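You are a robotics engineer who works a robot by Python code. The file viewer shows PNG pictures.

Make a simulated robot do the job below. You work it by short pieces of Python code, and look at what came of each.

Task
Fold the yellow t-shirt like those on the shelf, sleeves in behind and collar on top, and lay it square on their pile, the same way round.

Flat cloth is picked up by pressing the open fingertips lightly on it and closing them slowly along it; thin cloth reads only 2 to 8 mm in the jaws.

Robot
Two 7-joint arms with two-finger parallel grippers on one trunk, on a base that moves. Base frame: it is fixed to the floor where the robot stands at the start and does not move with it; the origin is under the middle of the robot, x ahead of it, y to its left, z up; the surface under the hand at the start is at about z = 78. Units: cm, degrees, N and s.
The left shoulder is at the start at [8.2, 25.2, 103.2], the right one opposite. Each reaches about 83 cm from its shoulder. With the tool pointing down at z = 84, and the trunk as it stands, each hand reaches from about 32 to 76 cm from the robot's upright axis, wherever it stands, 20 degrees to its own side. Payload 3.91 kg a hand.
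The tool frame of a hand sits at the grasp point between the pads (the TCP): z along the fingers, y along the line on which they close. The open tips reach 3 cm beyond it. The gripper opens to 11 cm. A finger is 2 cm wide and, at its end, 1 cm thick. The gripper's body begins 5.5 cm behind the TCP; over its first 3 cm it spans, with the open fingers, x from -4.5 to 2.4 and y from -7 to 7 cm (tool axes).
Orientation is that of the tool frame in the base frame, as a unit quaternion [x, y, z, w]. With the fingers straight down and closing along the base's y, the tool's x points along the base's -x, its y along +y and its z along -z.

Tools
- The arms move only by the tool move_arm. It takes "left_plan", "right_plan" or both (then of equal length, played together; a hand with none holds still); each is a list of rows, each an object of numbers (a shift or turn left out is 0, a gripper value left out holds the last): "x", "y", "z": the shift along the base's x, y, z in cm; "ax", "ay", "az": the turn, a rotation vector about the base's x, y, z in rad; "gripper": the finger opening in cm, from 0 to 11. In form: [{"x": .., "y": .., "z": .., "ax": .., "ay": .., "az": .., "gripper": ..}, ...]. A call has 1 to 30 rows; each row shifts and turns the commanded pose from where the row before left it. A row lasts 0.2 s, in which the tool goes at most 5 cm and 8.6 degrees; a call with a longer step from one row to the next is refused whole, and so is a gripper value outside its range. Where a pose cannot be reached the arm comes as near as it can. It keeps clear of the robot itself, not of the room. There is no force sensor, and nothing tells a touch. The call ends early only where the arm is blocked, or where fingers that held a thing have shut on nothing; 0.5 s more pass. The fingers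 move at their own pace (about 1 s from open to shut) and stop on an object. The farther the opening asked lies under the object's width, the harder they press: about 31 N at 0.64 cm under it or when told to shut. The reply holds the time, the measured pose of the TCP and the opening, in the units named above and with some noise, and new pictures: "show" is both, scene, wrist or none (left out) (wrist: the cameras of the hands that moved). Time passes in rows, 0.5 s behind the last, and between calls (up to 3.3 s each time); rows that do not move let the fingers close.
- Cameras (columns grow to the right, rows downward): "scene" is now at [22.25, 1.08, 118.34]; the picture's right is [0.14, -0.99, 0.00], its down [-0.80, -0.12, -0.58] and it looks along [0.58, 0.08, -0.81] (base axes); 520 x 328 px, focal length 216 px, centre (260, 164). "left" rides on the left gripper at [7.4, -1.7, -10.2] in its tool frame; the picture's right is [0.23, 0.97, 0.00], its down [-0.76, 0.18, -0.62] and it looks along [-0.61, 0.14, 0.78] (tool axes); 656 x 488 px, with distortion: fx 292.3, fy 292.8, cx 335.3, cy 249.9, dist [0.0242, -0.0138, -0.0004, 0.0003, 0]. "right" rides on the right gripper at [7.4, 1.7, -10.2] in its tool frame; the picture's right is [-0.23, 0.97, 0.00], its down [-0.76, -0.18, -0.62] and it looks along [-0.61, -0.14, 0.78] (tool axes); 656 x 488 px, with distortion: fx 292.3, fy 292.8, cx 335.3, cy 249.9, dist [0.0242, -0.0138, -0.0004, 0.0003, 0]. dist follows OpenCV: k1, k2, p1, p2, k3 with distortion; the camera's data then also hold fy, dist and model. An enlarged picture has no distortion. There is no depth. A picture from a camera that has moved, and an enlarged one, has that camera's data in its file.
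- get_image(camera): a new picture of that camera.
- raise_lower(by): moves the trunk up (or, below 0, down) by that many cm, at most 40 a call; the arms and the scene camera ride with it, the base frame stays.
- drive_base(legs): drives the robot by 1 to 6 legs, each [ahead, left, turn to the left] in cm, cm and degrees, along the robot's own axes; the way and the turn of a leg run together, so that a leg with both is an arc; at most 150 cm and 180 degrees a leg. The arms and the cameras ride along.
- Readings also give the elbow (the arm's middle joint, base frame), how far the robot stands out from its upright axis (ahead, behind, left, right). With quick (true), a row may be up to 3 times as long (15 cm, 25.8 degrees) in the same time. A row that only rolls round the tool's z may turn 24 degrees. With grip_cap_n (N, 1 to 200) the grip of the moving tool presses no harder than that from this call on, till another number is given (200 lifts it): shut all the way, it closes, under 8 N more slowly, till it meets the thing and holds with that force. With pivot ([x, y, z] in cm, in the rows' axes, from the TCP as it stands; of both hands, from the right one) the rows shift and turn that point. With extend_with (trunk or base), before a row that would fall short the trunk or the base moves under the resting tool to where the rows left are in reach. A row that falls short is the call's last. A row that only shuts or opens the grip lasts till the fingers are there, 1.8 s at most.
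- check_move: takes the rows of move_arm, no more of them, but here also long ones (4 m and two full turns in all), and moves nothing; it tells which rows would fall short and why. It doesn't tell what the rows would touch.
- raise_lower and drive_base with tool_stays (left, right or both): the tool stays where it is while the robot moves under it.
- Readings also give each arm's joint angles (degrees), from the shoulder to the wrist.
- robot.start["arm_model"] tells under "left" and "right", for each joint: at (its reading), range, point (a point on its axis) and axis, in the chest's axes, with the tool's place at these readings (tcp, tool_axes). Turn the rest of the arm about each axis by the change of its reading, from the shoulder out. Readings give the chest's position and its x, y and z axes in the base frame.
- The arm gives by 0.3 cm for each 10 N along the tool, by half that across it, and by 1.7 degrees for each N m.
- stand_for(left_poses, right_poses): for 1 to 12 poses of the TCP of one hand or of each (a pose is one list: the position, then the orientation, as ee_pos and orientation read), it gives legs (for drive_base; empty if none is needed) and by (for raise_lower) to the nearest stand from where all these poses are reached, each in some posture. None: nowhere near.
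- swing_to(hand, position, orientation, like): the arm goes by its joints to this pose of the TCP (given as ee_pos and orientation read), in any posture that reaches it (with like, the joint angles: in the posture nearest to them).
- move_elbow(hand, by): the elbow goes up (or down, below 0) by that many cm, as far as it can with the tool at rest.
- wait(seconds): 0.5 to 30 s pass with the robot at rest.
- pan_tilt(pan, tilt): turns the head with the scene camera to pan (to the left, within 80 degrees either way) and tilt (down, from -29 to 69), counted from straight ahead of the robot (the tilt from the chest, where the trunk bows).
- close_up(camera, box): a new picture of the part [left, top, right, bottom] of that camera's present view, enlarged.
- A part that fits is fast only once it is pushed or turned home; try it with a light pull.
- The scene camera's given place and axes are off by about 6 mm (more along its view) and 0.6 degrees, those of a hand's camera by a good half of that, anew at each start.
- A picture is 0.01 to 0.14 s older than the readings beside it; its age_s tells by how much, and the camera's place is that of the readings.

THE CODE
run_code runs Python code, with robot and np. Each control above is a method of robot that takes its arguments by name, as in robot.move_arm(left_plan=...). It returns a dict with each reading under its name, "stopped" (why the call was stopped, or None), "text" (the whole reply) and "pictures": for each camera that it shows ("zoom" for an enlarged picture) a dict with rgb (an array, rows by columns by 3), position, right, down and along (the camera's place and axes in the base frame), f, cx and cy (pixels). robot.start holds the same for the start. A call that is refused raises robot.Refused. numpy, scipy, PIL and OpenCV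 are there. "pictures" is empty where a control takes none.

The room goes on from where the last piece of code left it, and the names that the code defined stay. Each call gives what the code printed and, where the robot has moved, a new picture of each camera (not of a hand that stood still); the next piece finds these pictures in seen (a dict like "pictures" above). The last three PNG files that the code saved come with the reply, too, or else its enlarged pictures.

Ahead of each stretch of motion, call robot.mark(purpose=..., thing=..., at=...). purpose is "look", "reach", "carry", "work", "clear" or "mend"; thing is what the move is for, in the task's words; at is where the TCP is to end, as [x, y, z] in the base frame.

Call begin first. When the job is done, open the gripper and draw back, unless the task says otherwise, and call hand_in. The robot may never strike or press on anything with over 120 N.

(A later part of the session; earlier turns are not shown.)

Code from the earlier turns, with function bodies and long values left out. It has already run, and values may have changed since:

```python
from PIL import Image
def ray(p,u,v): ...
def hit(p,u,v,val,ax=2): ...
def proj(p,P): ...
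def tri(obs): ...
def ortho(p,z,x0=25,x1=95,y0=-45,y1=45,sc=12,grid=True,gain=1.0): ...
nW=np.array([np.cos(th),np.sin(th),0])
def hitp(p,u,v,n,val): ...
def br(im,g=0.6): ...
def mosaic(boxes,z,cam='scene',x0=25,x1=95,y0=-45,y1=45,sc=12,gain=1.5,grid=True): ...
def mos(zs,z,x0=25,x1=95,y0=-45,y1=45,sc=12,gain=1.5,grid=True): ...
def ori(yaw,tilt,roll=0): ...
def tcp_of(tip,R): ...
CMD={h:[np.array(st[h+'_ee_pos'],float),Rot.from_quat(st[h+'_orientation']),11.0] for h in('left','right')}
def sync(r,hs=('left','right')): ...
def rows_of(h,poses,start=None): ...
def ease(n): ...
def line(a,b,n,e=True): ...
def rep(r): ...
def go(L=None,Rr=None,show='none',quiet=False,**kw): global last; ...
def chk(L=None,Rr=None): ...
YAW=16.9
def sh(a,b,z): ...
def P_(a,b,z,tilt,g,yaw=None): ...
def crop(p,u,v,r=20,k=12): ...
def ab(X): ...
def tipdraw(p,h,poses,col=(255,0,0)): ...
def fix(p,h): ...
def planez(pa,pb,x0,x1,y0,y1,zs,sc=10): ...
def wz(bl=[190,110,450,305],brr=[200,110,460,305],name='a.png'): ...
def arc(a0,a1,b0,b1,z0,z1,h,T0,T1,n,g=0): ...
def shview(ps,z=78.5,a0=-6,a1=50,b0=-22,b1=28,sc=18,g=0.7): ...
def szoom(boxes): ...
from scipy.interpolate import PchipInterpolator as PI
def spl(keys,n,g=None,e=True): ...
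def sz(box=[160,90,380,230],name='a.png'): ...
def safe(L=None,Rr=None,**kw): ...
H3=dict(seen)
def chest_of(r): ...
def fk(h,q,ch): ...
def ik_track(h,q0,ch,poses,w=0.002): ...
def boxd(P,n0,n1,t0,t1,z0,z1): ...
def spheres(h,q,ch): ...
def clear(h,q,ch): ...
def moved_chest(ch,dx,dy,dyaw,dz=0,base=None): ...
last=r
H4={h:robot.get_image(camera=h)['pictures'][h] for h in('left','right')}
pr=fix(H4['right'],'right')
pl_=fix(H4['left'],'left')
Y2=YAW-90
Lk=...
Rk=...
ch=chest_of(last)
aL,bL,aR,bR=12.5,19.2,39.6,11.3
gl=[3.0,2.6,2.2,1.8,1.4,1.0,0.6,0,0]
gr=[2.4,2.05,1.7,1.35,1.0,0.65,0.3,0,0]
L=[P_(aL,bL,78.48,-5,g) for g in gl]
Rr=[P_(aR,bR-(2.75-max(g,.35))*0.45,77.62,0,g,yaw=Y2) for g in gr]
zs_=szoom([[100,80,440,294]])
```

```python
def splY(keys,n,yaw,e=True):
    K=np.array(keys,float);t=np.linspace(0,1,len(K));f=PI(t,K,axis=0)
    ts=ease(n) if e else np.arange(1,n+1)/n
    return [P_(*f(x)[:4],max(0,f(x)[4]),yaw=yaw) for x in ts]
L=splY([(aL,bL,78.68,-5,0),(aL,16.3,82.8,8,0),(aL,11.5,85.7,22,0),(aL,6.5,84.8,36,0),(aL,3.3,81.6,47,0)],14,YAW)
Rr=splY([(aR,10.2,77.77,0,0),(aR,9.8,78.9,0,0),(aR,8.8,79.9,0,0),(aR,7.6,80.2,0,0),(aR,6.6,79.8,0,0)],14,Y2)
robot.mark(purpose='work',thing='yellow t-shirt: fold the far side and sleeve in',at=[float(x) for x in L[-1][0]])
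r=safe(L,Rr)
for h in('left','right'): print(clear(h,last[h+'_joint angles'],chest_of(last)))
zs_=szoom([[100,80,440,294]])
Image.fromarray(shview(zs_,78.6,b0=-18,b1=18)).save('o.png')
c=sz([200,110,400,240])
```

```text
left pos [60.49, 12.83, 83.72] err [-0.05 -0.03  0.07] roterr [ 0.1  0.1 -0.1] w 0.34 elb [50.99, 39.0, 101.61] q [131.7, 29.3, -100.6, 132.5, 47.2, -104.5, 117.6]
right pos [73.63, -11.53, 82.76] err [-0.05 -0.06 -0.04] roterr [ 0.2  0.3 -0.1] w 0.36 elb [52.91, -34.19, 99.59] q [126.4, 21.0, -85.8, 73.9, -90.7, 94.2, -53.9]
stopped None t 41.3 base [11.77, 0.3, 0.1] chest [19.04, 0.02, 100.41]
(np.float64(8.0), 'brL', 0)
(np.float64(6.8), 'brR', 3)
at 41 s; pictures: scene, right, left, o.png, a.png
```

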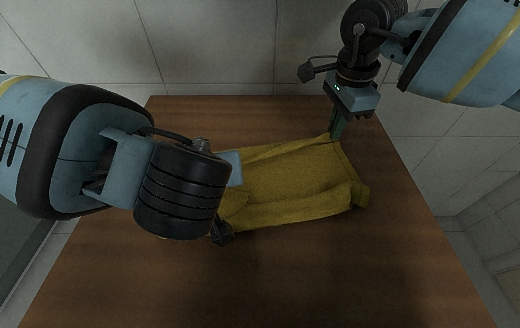

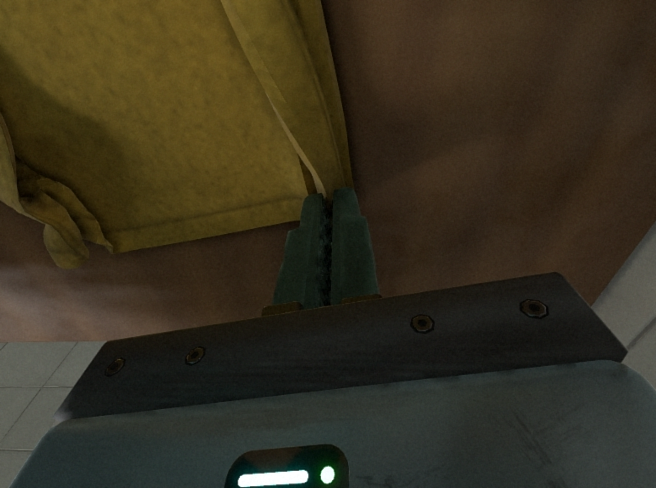

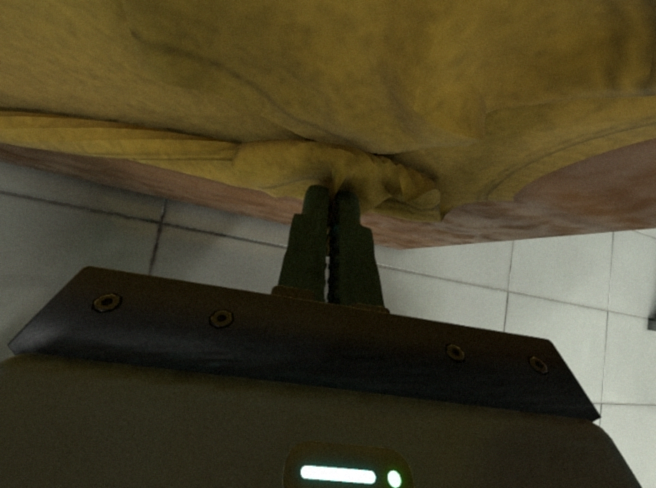

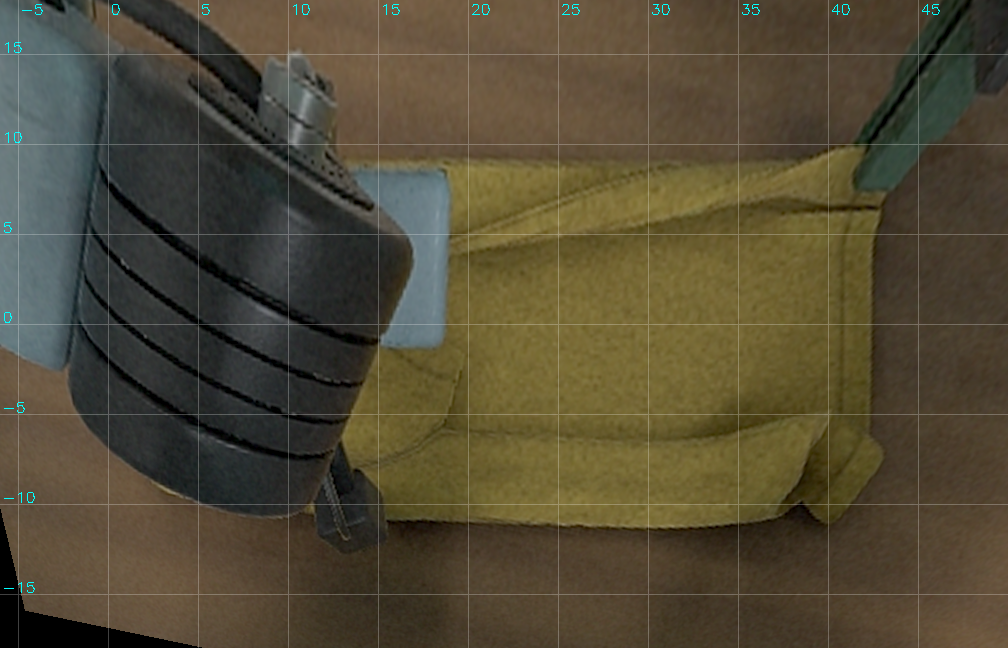

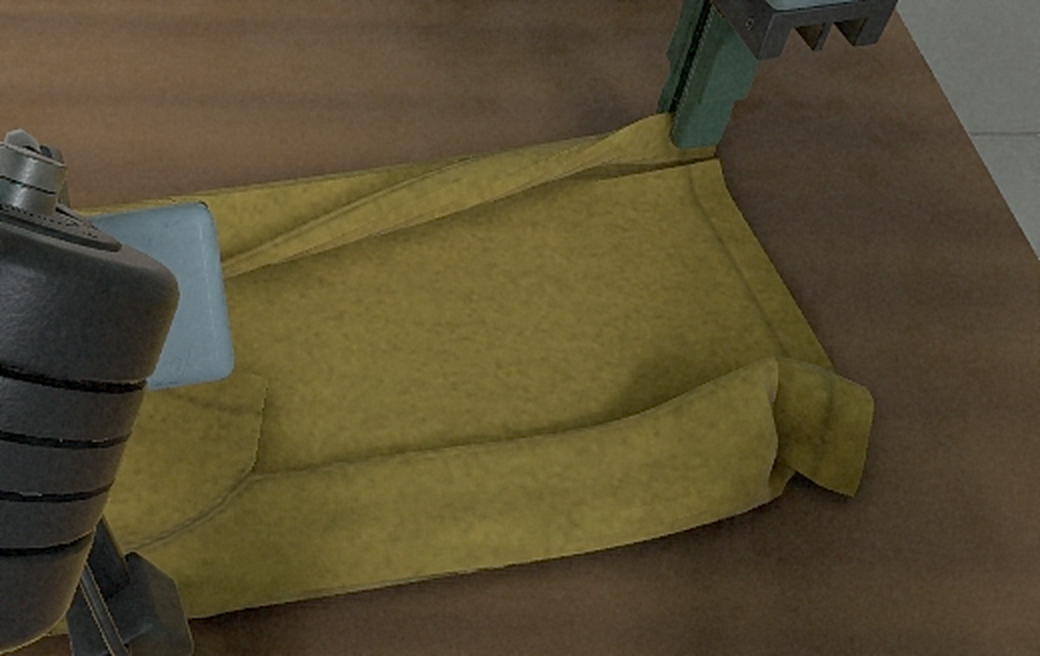

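```python
L=[P_(aL,2.8,81.5,47,0),P_(aL,2.5,81.4,47,1.0)]+splY([(aL,2.5,81.4,47,1),(aL,-1.5,81.2,42,1)],6,YAW,e=False)
Rr=[P_(aR,6.5,79.8,0,0,yaw=Y2),P_(aR,6.4,79.8,0,1.0,yaw=Y2)]+splY([(aR,6.4,79.8,0,1),(aR,3.2,79.6,0,1)],6,Y2,e=False)
robot.mark(purpose='clear',thing='yellow t-shirt: let the far edge slide out flat',at=[float(x) for x in L[-1][0]])
r=safe(L,Rr)
c=sz([200,110,400,240])
```

```text
left pos [56.1, 11.51, 83.53] err [-0.03 -0.01  0.1 ] roterr [ 0.3 -0.1 -0.2] w 0.92 elb [51.4, 36.7, 105.39] q [140.1, 25.0, -104.5, 137.3, 59.1, -101.7, 128.0]
right pos [70.42, -12.56, 82.59] err [-0.   -0.1  -0.01] roterr [ 0.1  0.2 -0.1] w 0.95 elb [51.98, -37.21, 99.0] q [126.6, 26.4, -85.3, 85.0, -90.1, 94.7, -48.1]
stopped None t 43.4 base [11.77, 0.3, 0.1] chest [19.19, 0.01, 99.89]
at 44 s; pictures: scene, right, left, a.png
```

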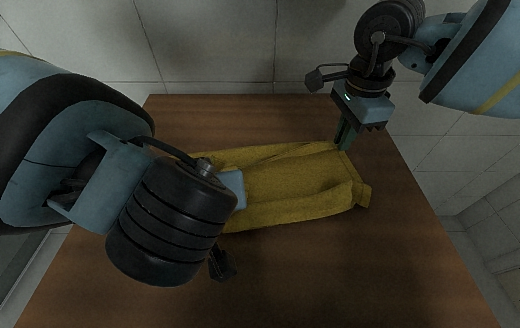

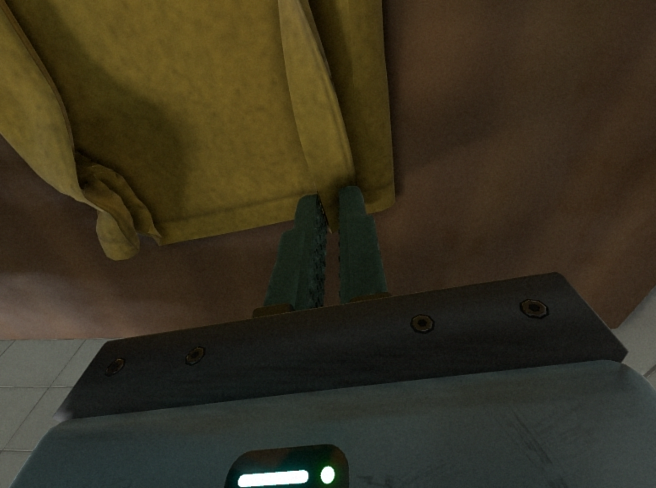

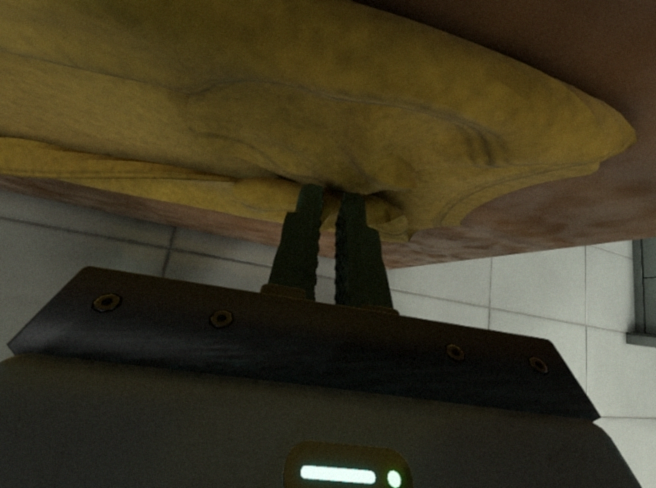

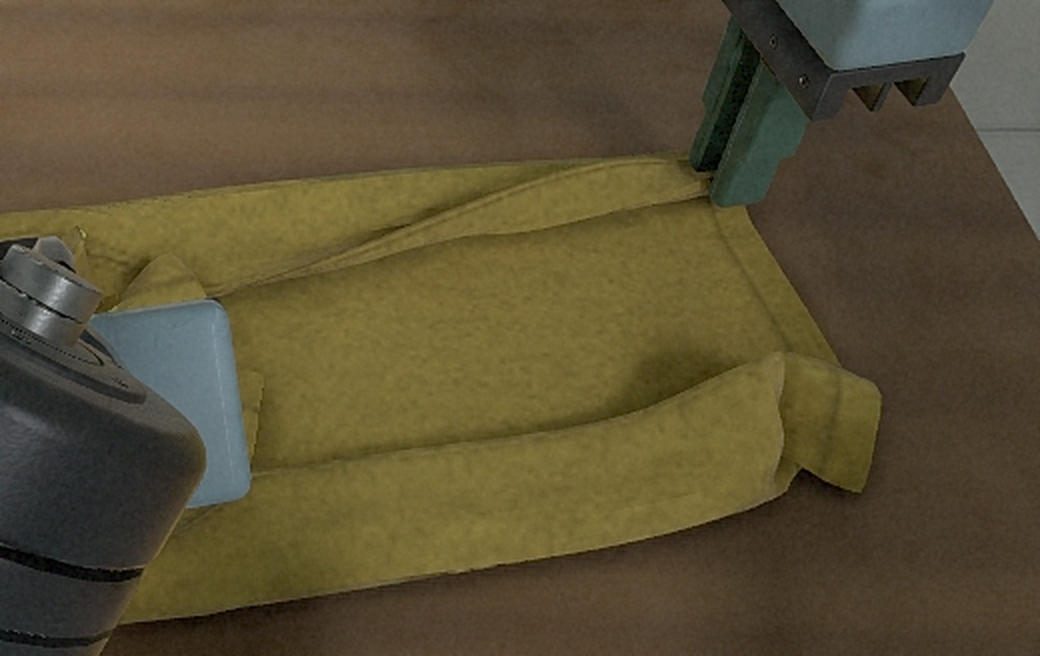

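```python
pr=fix(seen['right'],'right')
print('fold',ab(hit(pr,394,190,78.1)),ab(hit(pr,383,10,78.1)),'near hem fold',ab(hit(pr,163,245,77.9)),ab(hit(pr,125,260,78.5)))
L=splY([(aL,-1.5,81.2,42,1),(aL,-4.2,81.0,33,1),(aL,-6.8,81.0,24,1.4)],7,YAW,e=False)
Rr=splY([(aR,3.2,79.6,0,1),(aR,1.4,79.0,0,1),(aR,-0.6,78.9,0,1)],7,Y2,e=False)
r=safe(L,Rr)
c=sz([200,110,400,240])
```

```text
fold [40.39  6.5  78.1 ] [32.67  6.88 78.1 ] near hem fold [41.02 -8.3  77.9 ] [ 41.2  -10.81  78.5 ]
left pos [51.75, 10.2, 83.85] err [-0.06 -0.01  0.11] roterr [-0.1 -0.2 -0.1] w 1.23 elb [51.11, 38.01, 104.39] q [137.6, 27.4, -94.6, 136.7, 77.5, -97.1, 125.0]
right pos [66.72, -13.65, 81.88] err [-0.07 -0.09 -0.02] roterr [ 0.2  0.  -0.1] w 0.95 elb [50.81, -39.99, 98.49] q [125.5, 31.6, -85.0, 95.8, -90.2, 94.4, -42.6]
stopped None t 45.5 base [11.77, 0.3, 0.1] chest [19.17, 0.02, 99.91]
at 46 s; pictures: scene, right, left, a.png
```

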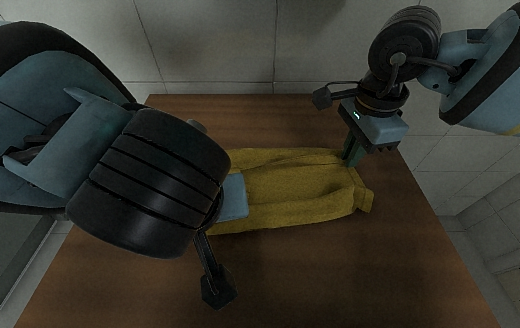

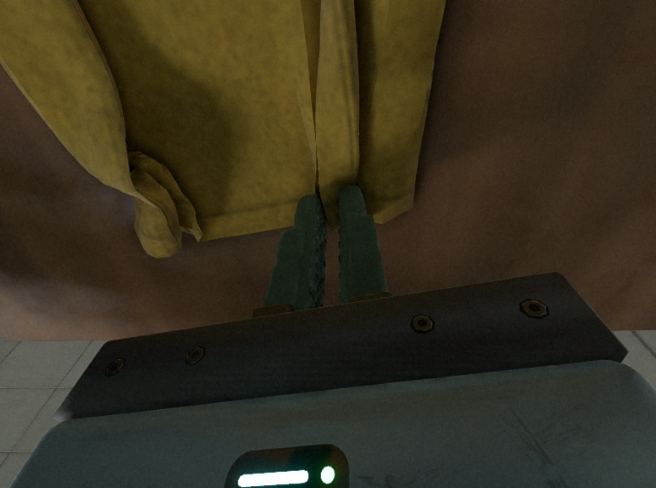

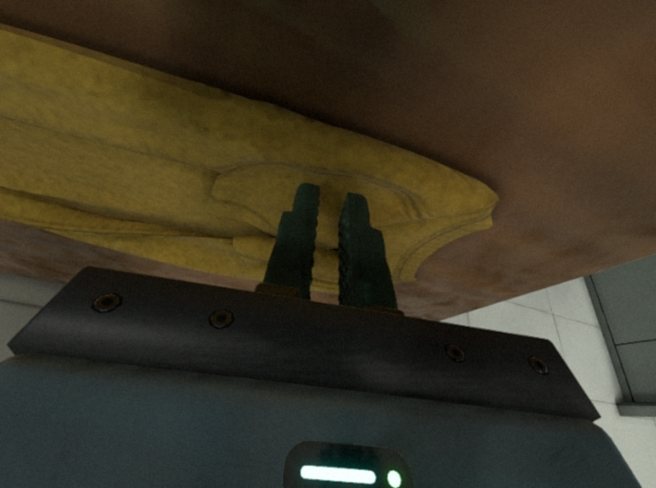

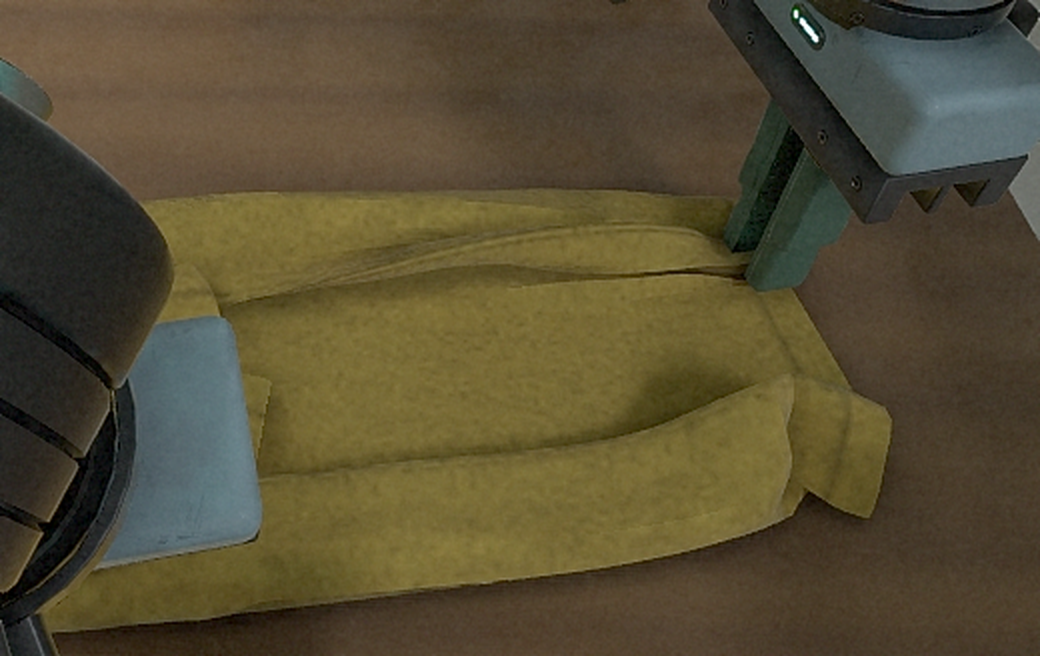

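```python
b=robot.close_up(camera='right',box=[230,90,470,270])['pictures']['zoom']
b2=robot.close_up(camera='right',box=[90,110,270,280])['pictures']['zoom']
Image.fromarray(br(b['rgb'],.55)).resize((1200,int(1200*b['rgb'].shape[0]/b['rgb'].shape[1])),Image.LANCZOS).save('a.png')
Image.fromarray(br(b2['rgb'],.55)).save('b.png')
Image.fromarray(shview([fix(seen['right'],'right')],78.2,a0=22,a1=48,b0=-16,b1=14,sc=28,g=.55)).save('o.png')
```

```text
at 46 s; pictures: a.png, b.png, o.png
```

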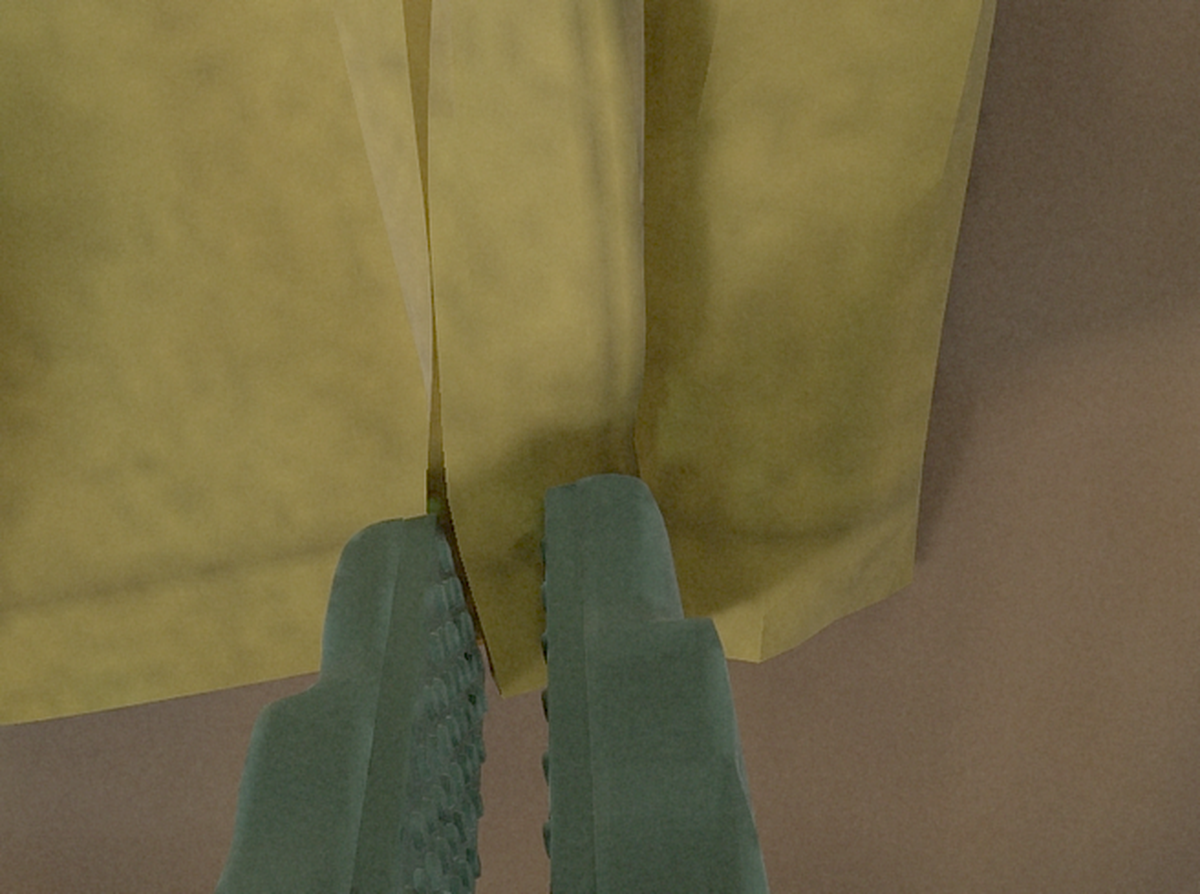

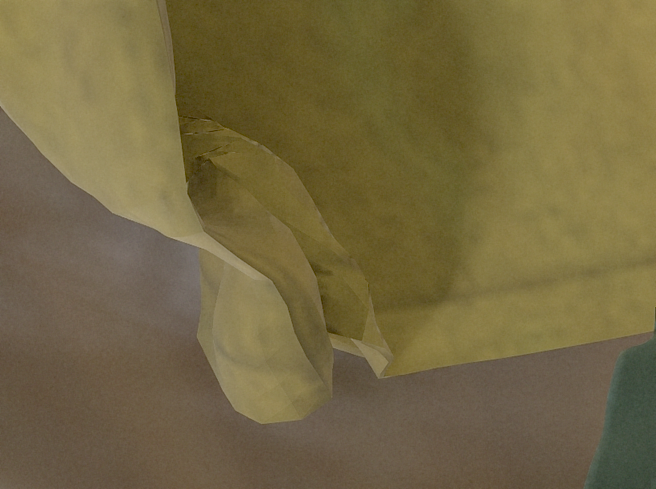

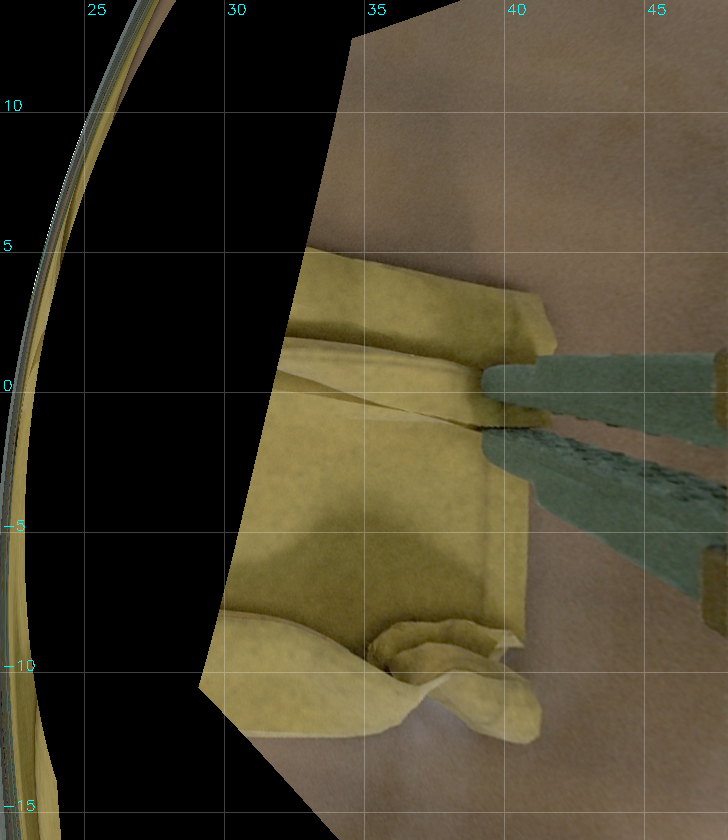

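```python
L=splY([(aL,-6.8,81,24,1.4),(9,-6.5,84.5,22,2.2),(0,-4,87,20,3.0)],10,YAW)
Rr=splY([(aR,-0.6,78.9,0,1),(aR,2,78.9,0,1),(aR,4.6,78.9,0,1)],7,Y2)+splY([(aR,4.6,78.9,0,1),(aR,5,82.5,0,2)],3,Y2)
robot.mark(purpose='mend',thing='yellow t-shirt: undo the pleat at the far hem corner',at=[float(x) for x in Rr[-1][0]])
r=safe(L,Rr)
c=sz([170,110,400,255])
zs_=szoom([[100,80,440,294],[180,130,290,245],[280,120,390,235]])
Image.fromarray(shview(zs_,78.6,b0=-18,b1=14)).save('o.png')
```

```text
left pos [51.02, 23.11, 89.93] err [-0.02  0.07  0.11] roterr [-0.1 -0.3 -0.2] w 2.83 elb [40.2, 51.71, 105.12] q [143.6, 57.4, -86.6, 143.4, 90.1, -97.4, 101.5]
right pos [72.09, -11.98, 85.57] err [-0.06 -0.04  0.07] roterr [-0.3 -0.   0.1] w 2.02 elb [52.5, -35.49, 100.69] q [129.2, 23.2, -84.4, 78.8, -88.9, 97.3, -51.0]
stopped None t 48.1 base [11.77, 0.3, 0.1] chest [19.14, 0.0, 100.05]
at 48 s; pictures: scene, right, left, a.png, o.png
```

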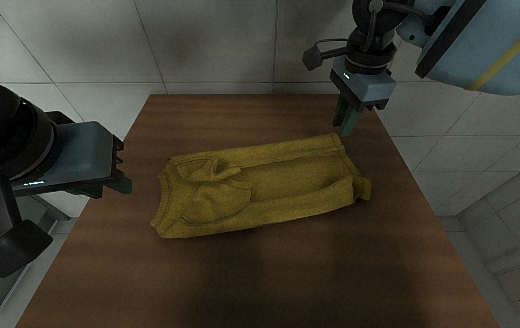

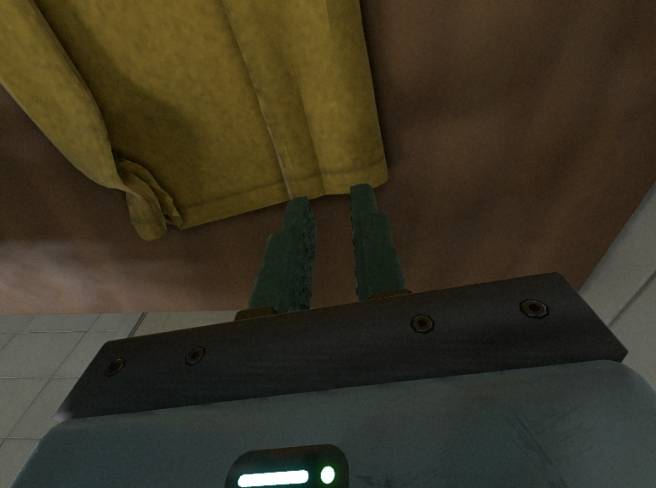

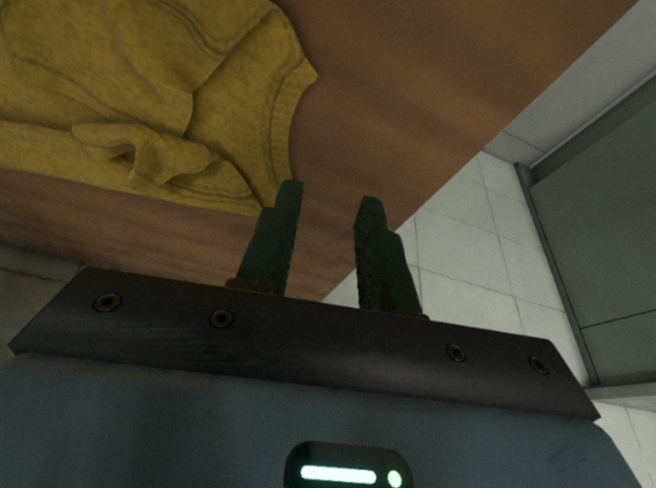

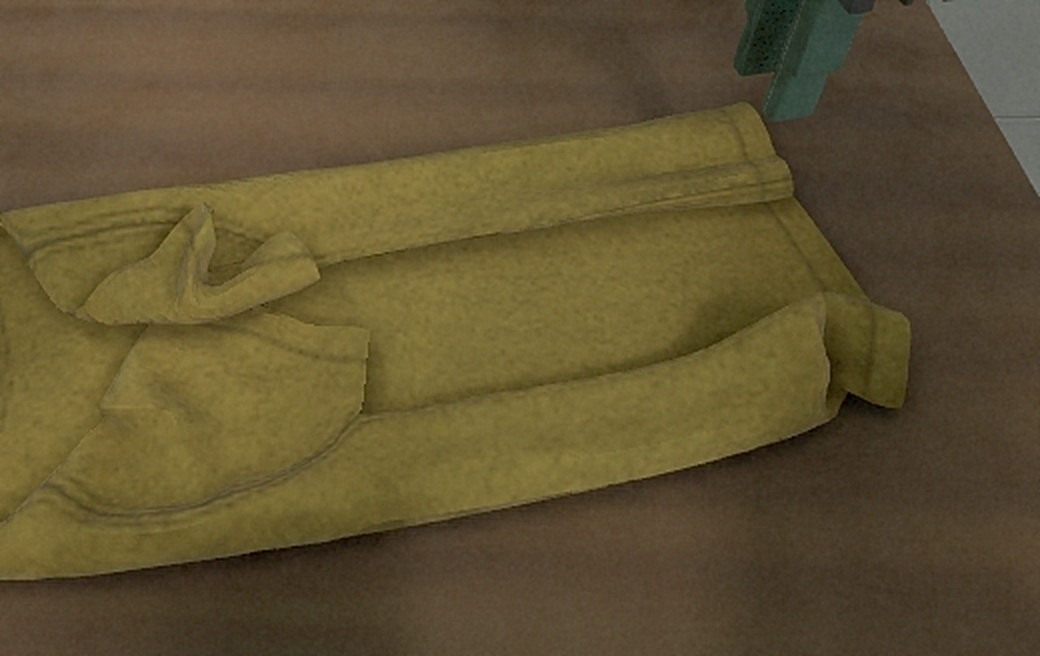

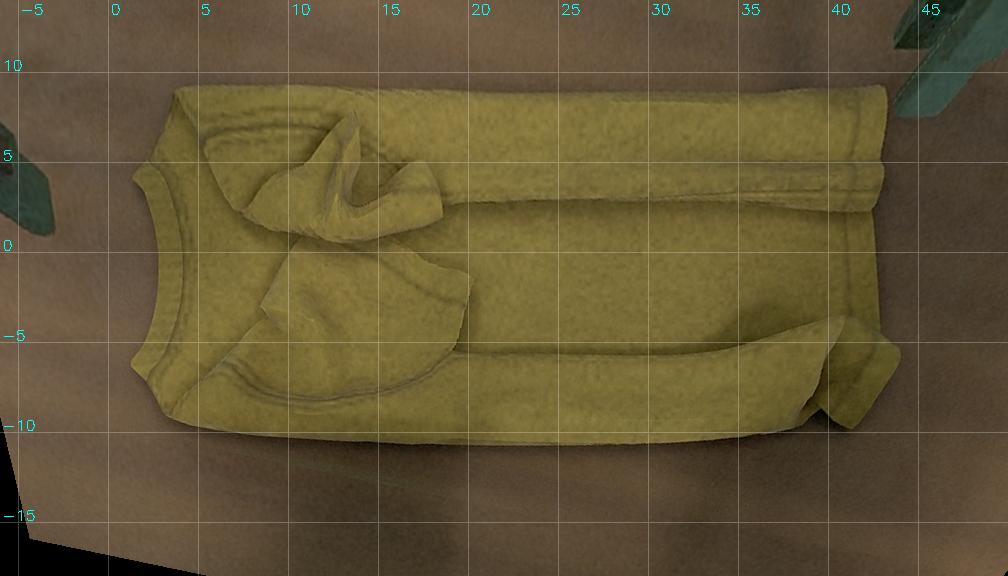

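```python
zs1=szoom([[330,160,390,215]])[0];zs2=szoom([[180,140,255,200]])[0]
zr=robot.close_up(camera='right',box=[70,130,220,260])['pictures']['zoom']
zl=robot.close_up(camera='left',box=[50,90,250,220])['pictures']['zoom']
def up(p,k=2,g=.6): return np.array(Image.fromarray(br(p['rgb'],g)).resize((int(k*p['rgb'].shape[1]),int(k*p['rgb'].shape[0])),Image.LANCZOS))
def side(*ims):
    H=max(i.shape[0] for i in ims);print([i.shape for i in ims]);return np.hstack([np.pad(i,((0,H-i.shape[0]),(0,0),(0,0))) for i in ims])
Image.fromarray(side(up(zs1),up(zr,1))).save('a.png')
Image.fromarray(side(up(zs2),up(zl,1))).save('b.png')
```

```text
[(656, 1040, 3), (489, 656, 3)]
[(656, 1040, 3), (489, 656, 3)]
at 48 s; pictures: a.png, b.png
```

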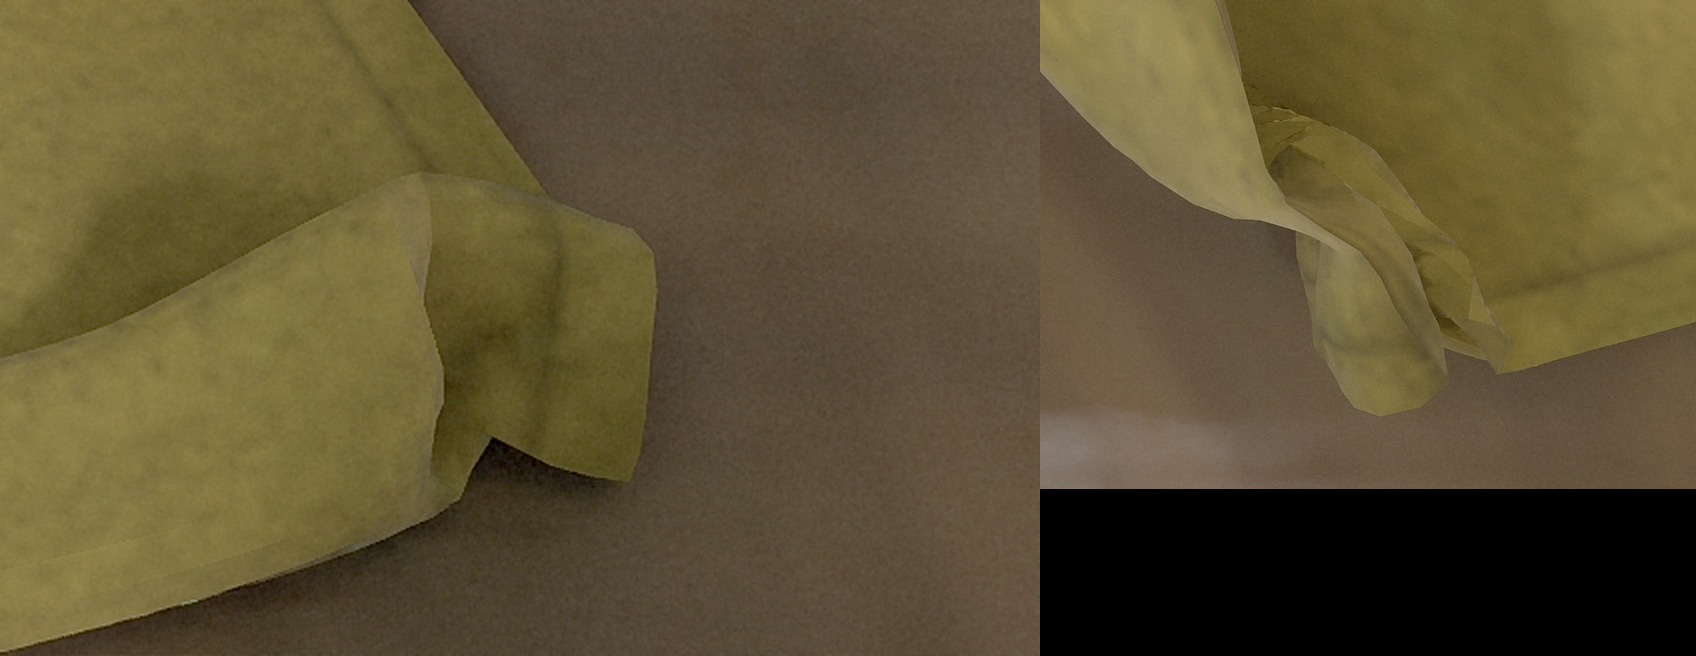

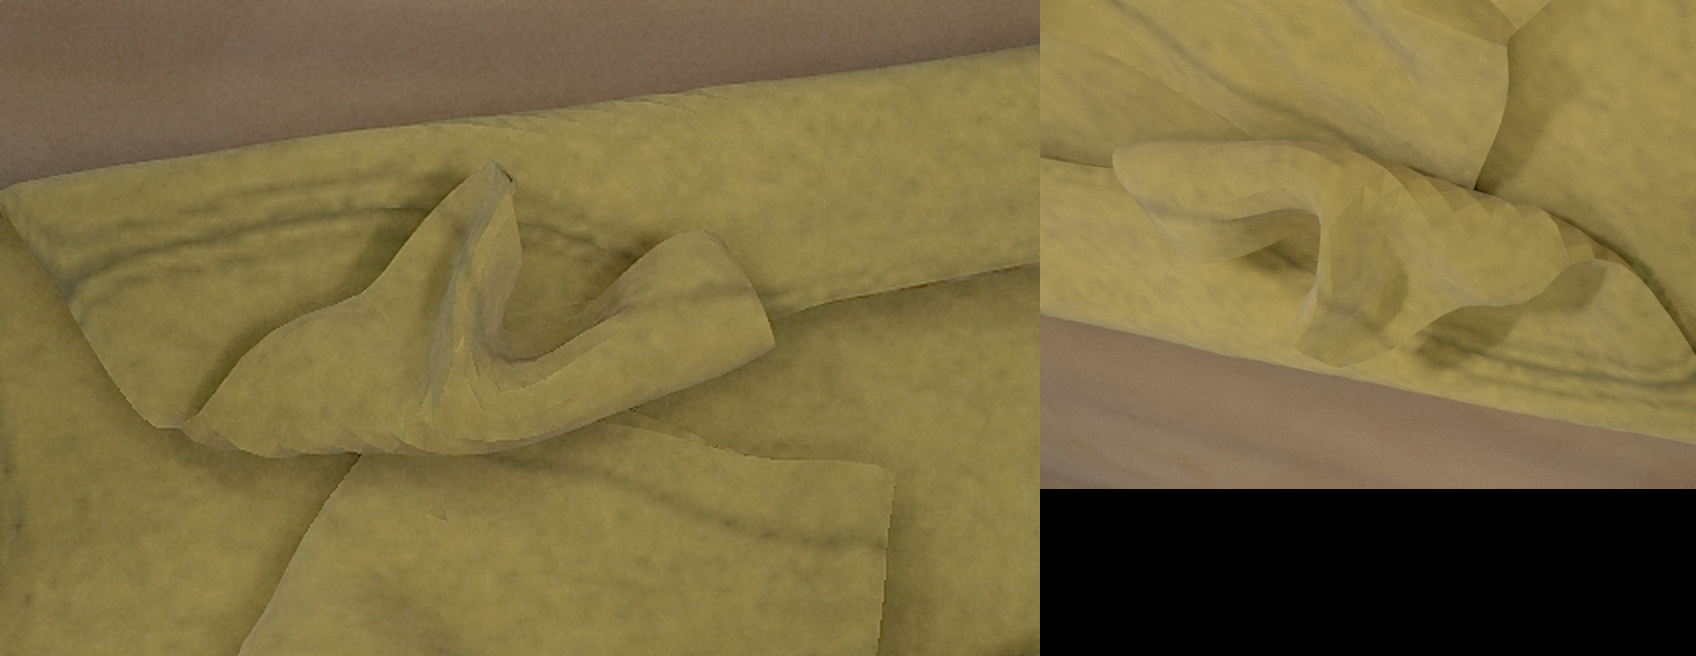

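```python
zrf=fix(zr,'right');zlf=fix(zl,'left')
def T2(a,b):
    X,res=tri([a,b]);return ab(X),res
print('sleeve tip',T2((zs2,493/2,162/2),(zlf,1345-1040,366)),T2((zs2,493/2,162/2),(zlf,1400-1040,345)))
print('near sleeve tip?',T2((zs2,775/2,343/2),(zlf,1113-1040,152)))
print('inner lobe',T2((zs2,700/2,232/2),(zlf,1195-1040,262)))
print('cross',T2((zs2,360/2,455/2),(zlf,1475-1040,188)))
print('hem apex',T2((zs1,422/2,173/2),(zrf,1275-1040,195)))
for q in((1350,252),(1380,415),(1445,372),(1315,345)):
    print(q,'corner',T2((zs1,645/2,238/2),(zrf,q[0]-1040,q[1])),' low',T2((zs1,630/2,481/2),(zrf,q[0]-1040,q[1])))
print('kink',T2((zs1,492/2,437/2),(zrf,1297-1040,233)))
pr=fix(seen['right'],'right')
print('hem',ab(hit(pr,182,229,77.8)),ab(hit(pr,290,201,77.8)),ab(hit(pr,388,180,78.2)),ab(hit(pr,360,2,78.2)))
Image.fromarray(shview([pr],78.2,a0=18,a1=48,b0=-16,b1=14,sc=28,g=.55)).save('o.png')
```

```text
sleeve tip (array([13.88,  4.99, 81.79]), array([0.17, 0.17])) (array([13.77,  6.63, 79.79]), array([0.02, 0.02]))
near sleeve tip? (array([18.52,  1.62, 79.55]), array([0.31, 0.31]))
inner lobe (array([17.47,  3.89, 80.32]), array([0.26, 0.26]))
cross (array([10.76,  0.7 , 79.3 ]), array([0.24, 0.24]))
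hem apex (array([37.35, -5.81, 82.1 ]), array([1.12, 1.12]))
(1350, 252) corner (array([39.76, -7.05, 80.94]), array([2.09, 2.09]))  low (array([40.35, -9.42, 77.6 ]), array([1.45, 1.45]))
(1380, 415) corner (array([41.1 , -7.28, 81.28]), array([0.76, 0.76]))  low (array([41.8 , -9.65, 78.2 ]), array([0.13, 0.13]))
(1445, 372) corner (array([41.44, -6.75, 80.3 ]), array([1.09, 1.09]))  low (array([42.27, -9.1 , 76.89]), array([0.23, 0.23]))
(1315, 345) corner (array([40.1 , -7.52, 81.64]), array([1.35, 1.35]))  low (array([40.68, -9.9 , 78.58]), array([0.59, 0.59]))
kink (array([38.71, -8.72, 78.66]), array([0.75, 0.75]))
hem [41.8  -7.06 77.8 ] [41.37  1.48 77.8 ] [41.15  8.24 78.2 ] [32.19  7.99 78.2 ]
at 48 s; pictures: o.png
```

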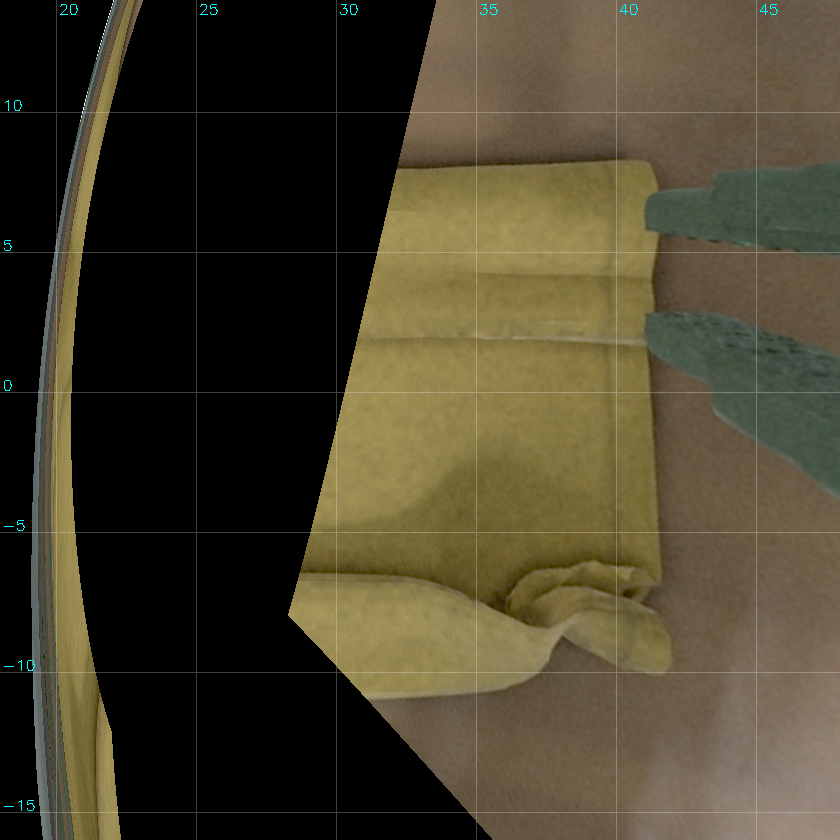

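```python
sync(last)
Lp=P_(13.6,4.8,83.3,-12,3.2);Rp=P_(39.9,-7.4,83.6,0,4.6,yaw=Y2)
L=line(CMD['left'],Lp,8)
Rr=splY([(aR,5,82.5,0,2),(39.8,0,84,0,3.5),(39.9,-7.4,83.6,0,4.6)],8,Y2)
robot.mark(purpose='mend',thing='yellow t-shirt: take the doubled sleeve end and the kinked hem corner',at=[float(x) for x in Rp[0]])
r=safe(L,Rr)
for h in('left','right'): print(clear(h,last[h+'_joint angles'],chest_of(last)))
a,b=wz([190,40,470,250],[190,40,470,250])
```

```text
left pos [64.98, 12.96, 86.2] err [-0.01 -0.1  -0.03] roterr [ 0.1  0.6 -0. ] w 3.14 elb [50.9, 38.99, 102.09] q [132.0, 29.4, -88.4, 89.1, 107.1, -97.4, 77.9]
right pos [60.4, -15.87, 86.61] err [ 0.03 -0.04  0.01] roterr [0.2 0.1 0.1] w 4.62 elb [48.4, -43.91, 100.59] q [128.6, 39.4, -81.3, 111.0, -84.4, 98.6, -34.7]
stopped None t 50.3 base [11.77, 0.31, 0.1] chest [19.09, 0.02, 100.22]
(np.float64(5.3), 'brL', 1)
(np.float64(4.8), 'shelf', 5)
at 50 s; pictures: scene, right, left, a.png
```

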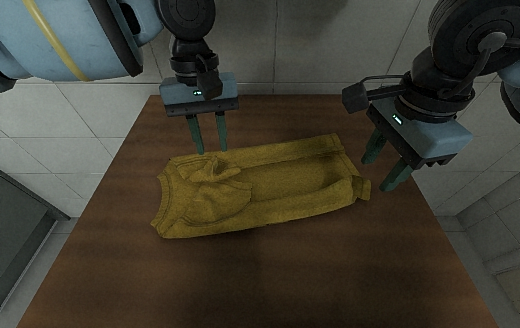

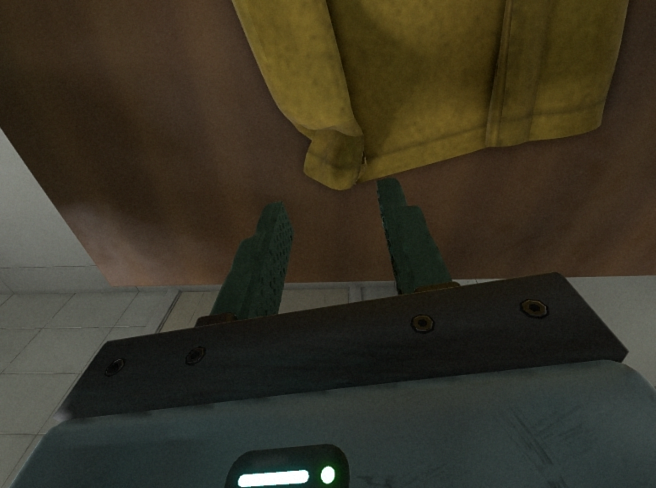

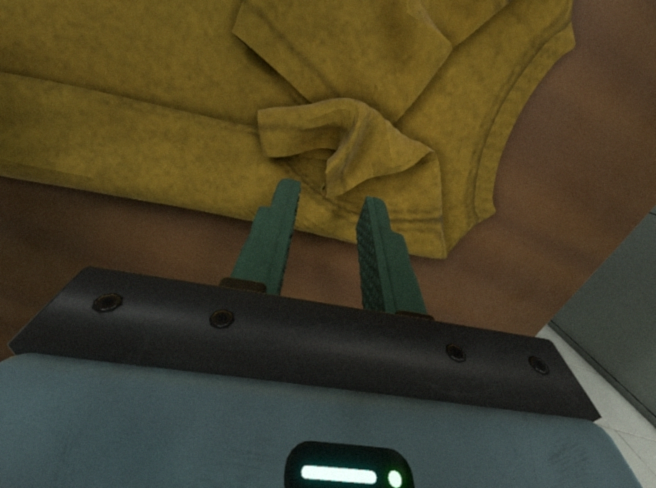

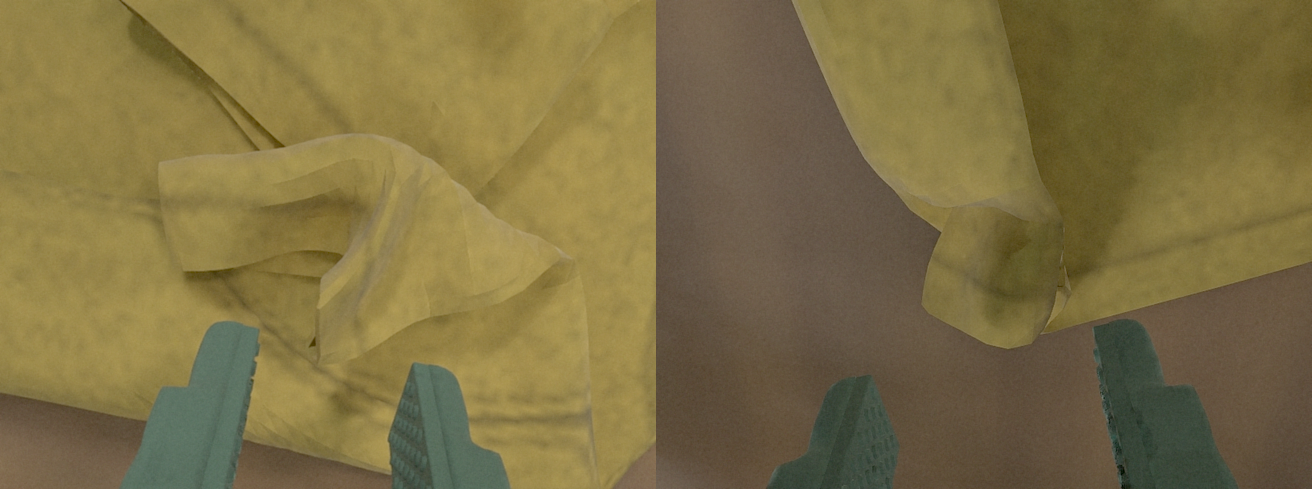

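```python
af=fix(a,'left');bf=fix(b,'right')
print('sleeve tip',T2((af,322,363),(zlf,1400-1040,345)),T2((af,322,363),(zs2,493/2,162/2)))
print('sleeve ridge top',T2((af,322,280),(zlf,1297-1040,345)),T2((af,322,280),(zlf,1345-1040,366)))
print('lobe',T2((af,160,162),(zlf,1113-1040,152)))
print('corner',T2((bf,1030-656,343),(zrf,1350-1040,252)),T2((bf,1030-656,343),(zrf,1315-1040,345)),T2((bf,1020-656,347),(zs1,645/2,238/2)))
print('apex',T2((bf,1060-656,220),(zrf,1275-1040,195)),T2((bf,1060-656,220),(zs1,422/2,173/2)))
print('low',T2((bf,923-656,308),(zrf,1380-1040,415)),T2((bf,923-656,308),(zs1,630/2,481/2)))
print('pleat',T2((bf,1045-656,333),(zrf,1500-1040,373)))
```

```text
sleeve tip (array([13.38,  5.27, 80.58]), array([0.33, 0.33])) (array([13.85,  4.69, 81.88]), array([0.1, 0.1]))
sleeve ridge top (array([13.96,  2.87, 83.02]), array([0.33, 0.33])) (array([13.57,  3.16, 82.86]), array([0.8, 0.8]))
lobe (array([18.13,  1.39, 80.15]), array([0.1, 0.1]))
corner (array([38.98, -6.24, 81.11]), array([1.35, 1.35])) (array([39.14, -6.36, 82.23]), array([0.69, 0.69])) (array([41.26, -7.01, 81.18]), array([0.74, 0.74]))
apex (array([36.79, -5.24, 82.15]), array([0.54, 0.54])) (array([37.95, -5.56, 82.16]), array([0.65, 0.65]))
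low (array([40.83, -9.23, 78.61]), array([0.81, 0.81])) (array([40.72, -9.66, 78.45]), array([0.67, 0.67]))
pleat (array([41.16, -6.14, 79.14]), array([0.07, 0.07]))
at 50 s; pictures: none, as the robot has not moved
```

```python
L=line(CMD['left'],P_(13.6,4.1,80.2,-12,3.2),4)+[P_(13.6,4.1,80.2,-12,g) for g in(2.4,1.6,0.8,0,0)]
Rr=line(CMD['right'],P_(39.6,-7.0,79.9,0,4.6,yaw=Y2),4)+[P_(39.6,-7.0,79.9,0,g,yaw=Y2) for g in(3.4,2.2,1.0,0,0)]
r=safe(L,Rr)
a,b=wz([190,40,470,250],[190,40,470,250])
```

```text
left pos [64.34, 12.78, 83.09] err [ 0.02 -0.08 -0.04] roterr [0.2 0.5 0.1] w 0.28 elb [50.89, 39.4, 100.5] q [129.2, 30.1, -89.6, 91.5, 104.7, -94.5, 79.0]
right pos [60.69, -15.4, 82.87] err [ 0.03  0.02 -0.03] roterr [0.2 0.  0.1] w 0.28 elb [48.6, -43.7, 99.1] q [126.0, 38.9, -84.7, 111.1, -88.2, 94.7, -34.6]
stopped None t 58.0 base [11.77, 0.3, 0.1] chest [19.11, 0.03, 100.16]
at 58 s; pictures: scene, right, left, a.png
```

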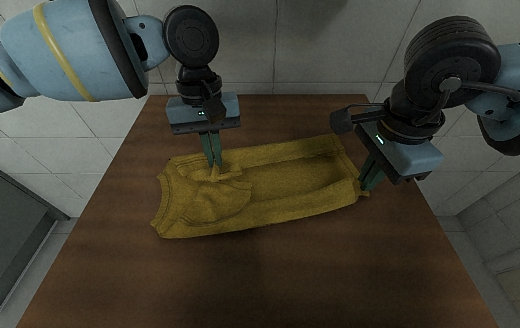

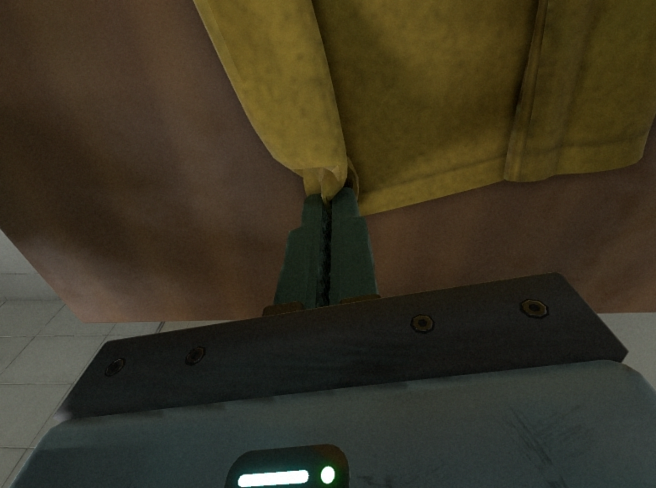

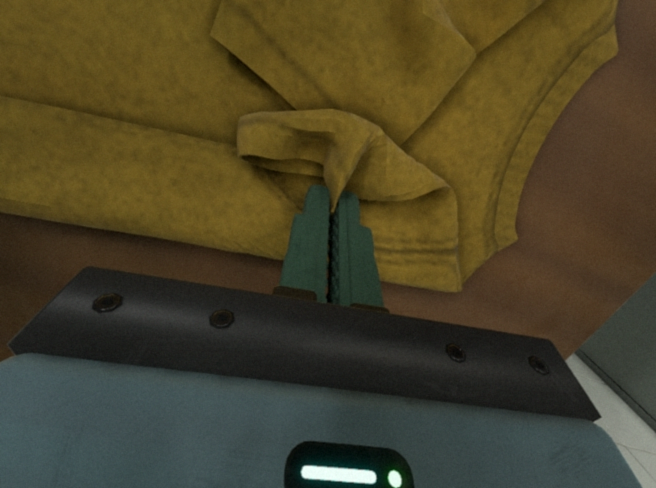

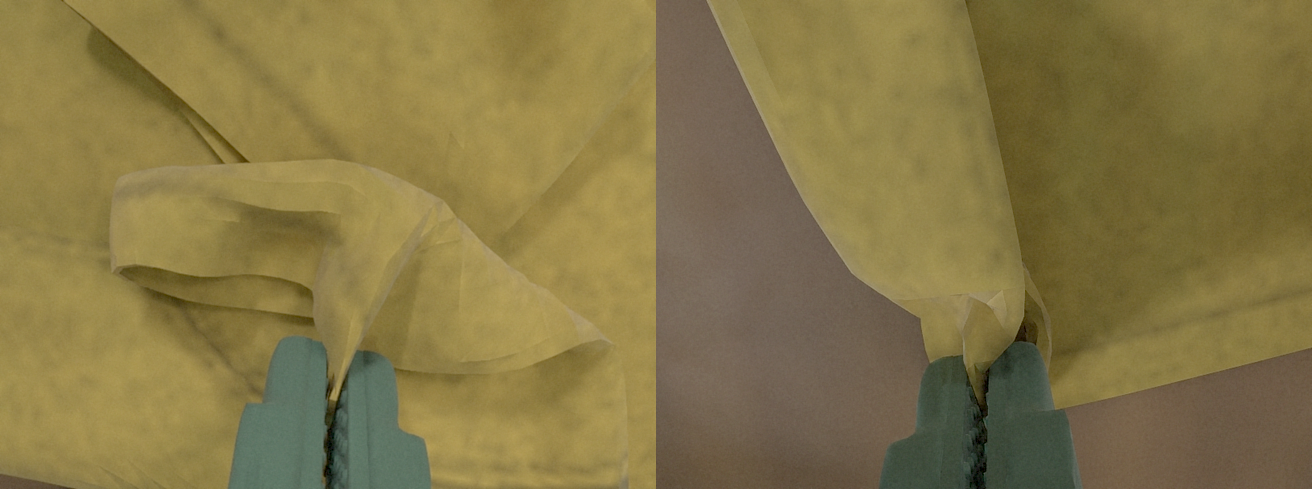

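```python
L=splY([(13.6,4.1,80.2,-12,0),(13.2,2.6,82.8,6,0),(12.8,0.2,83.2,25,0),(12.4,-1.8,81.9,42,0)],10,YAW)
Rr=splY([(39.6,-7,79.9,0,0),(40.3,-9.5,81.5,0,0),(40.8,-12.3,81.6,0,0),(41,-14.3,80.6,0,0)],10,Y2)
r=safe(L,Rr)
c=sz([220,110,420,240])
a,b=wz([150,60,510,330],[190,20,500,250],name='b.png')
```

```text
left pos [55.76, 11.38, 84.13] err [-0.05 -0.15  0.  ] roterr [-0.2  0.3  0.2] w 0.28 elb [51.27, 36.59, 105.8] q [140.2, 24.9, -103.5, 137.4, 60.5, -102.0, 128.5]
right pos [54.09, -18.88, 83.58] err [ 0.    0.01 -0.02] roterr [ 0.3 -0.   0.1] w 0.28 elb [45.02, -48.21, 99.19] q [126.1, 48.9, -82.5, 126.8, -85.7, 95.6, -28.8]
stopped None t 60.4 base [11.77, 0.3, 0.1] chest [19.13, 0.02, 100.09]
at 60 s; pictures: scene, right, left, a.png, b.png
```

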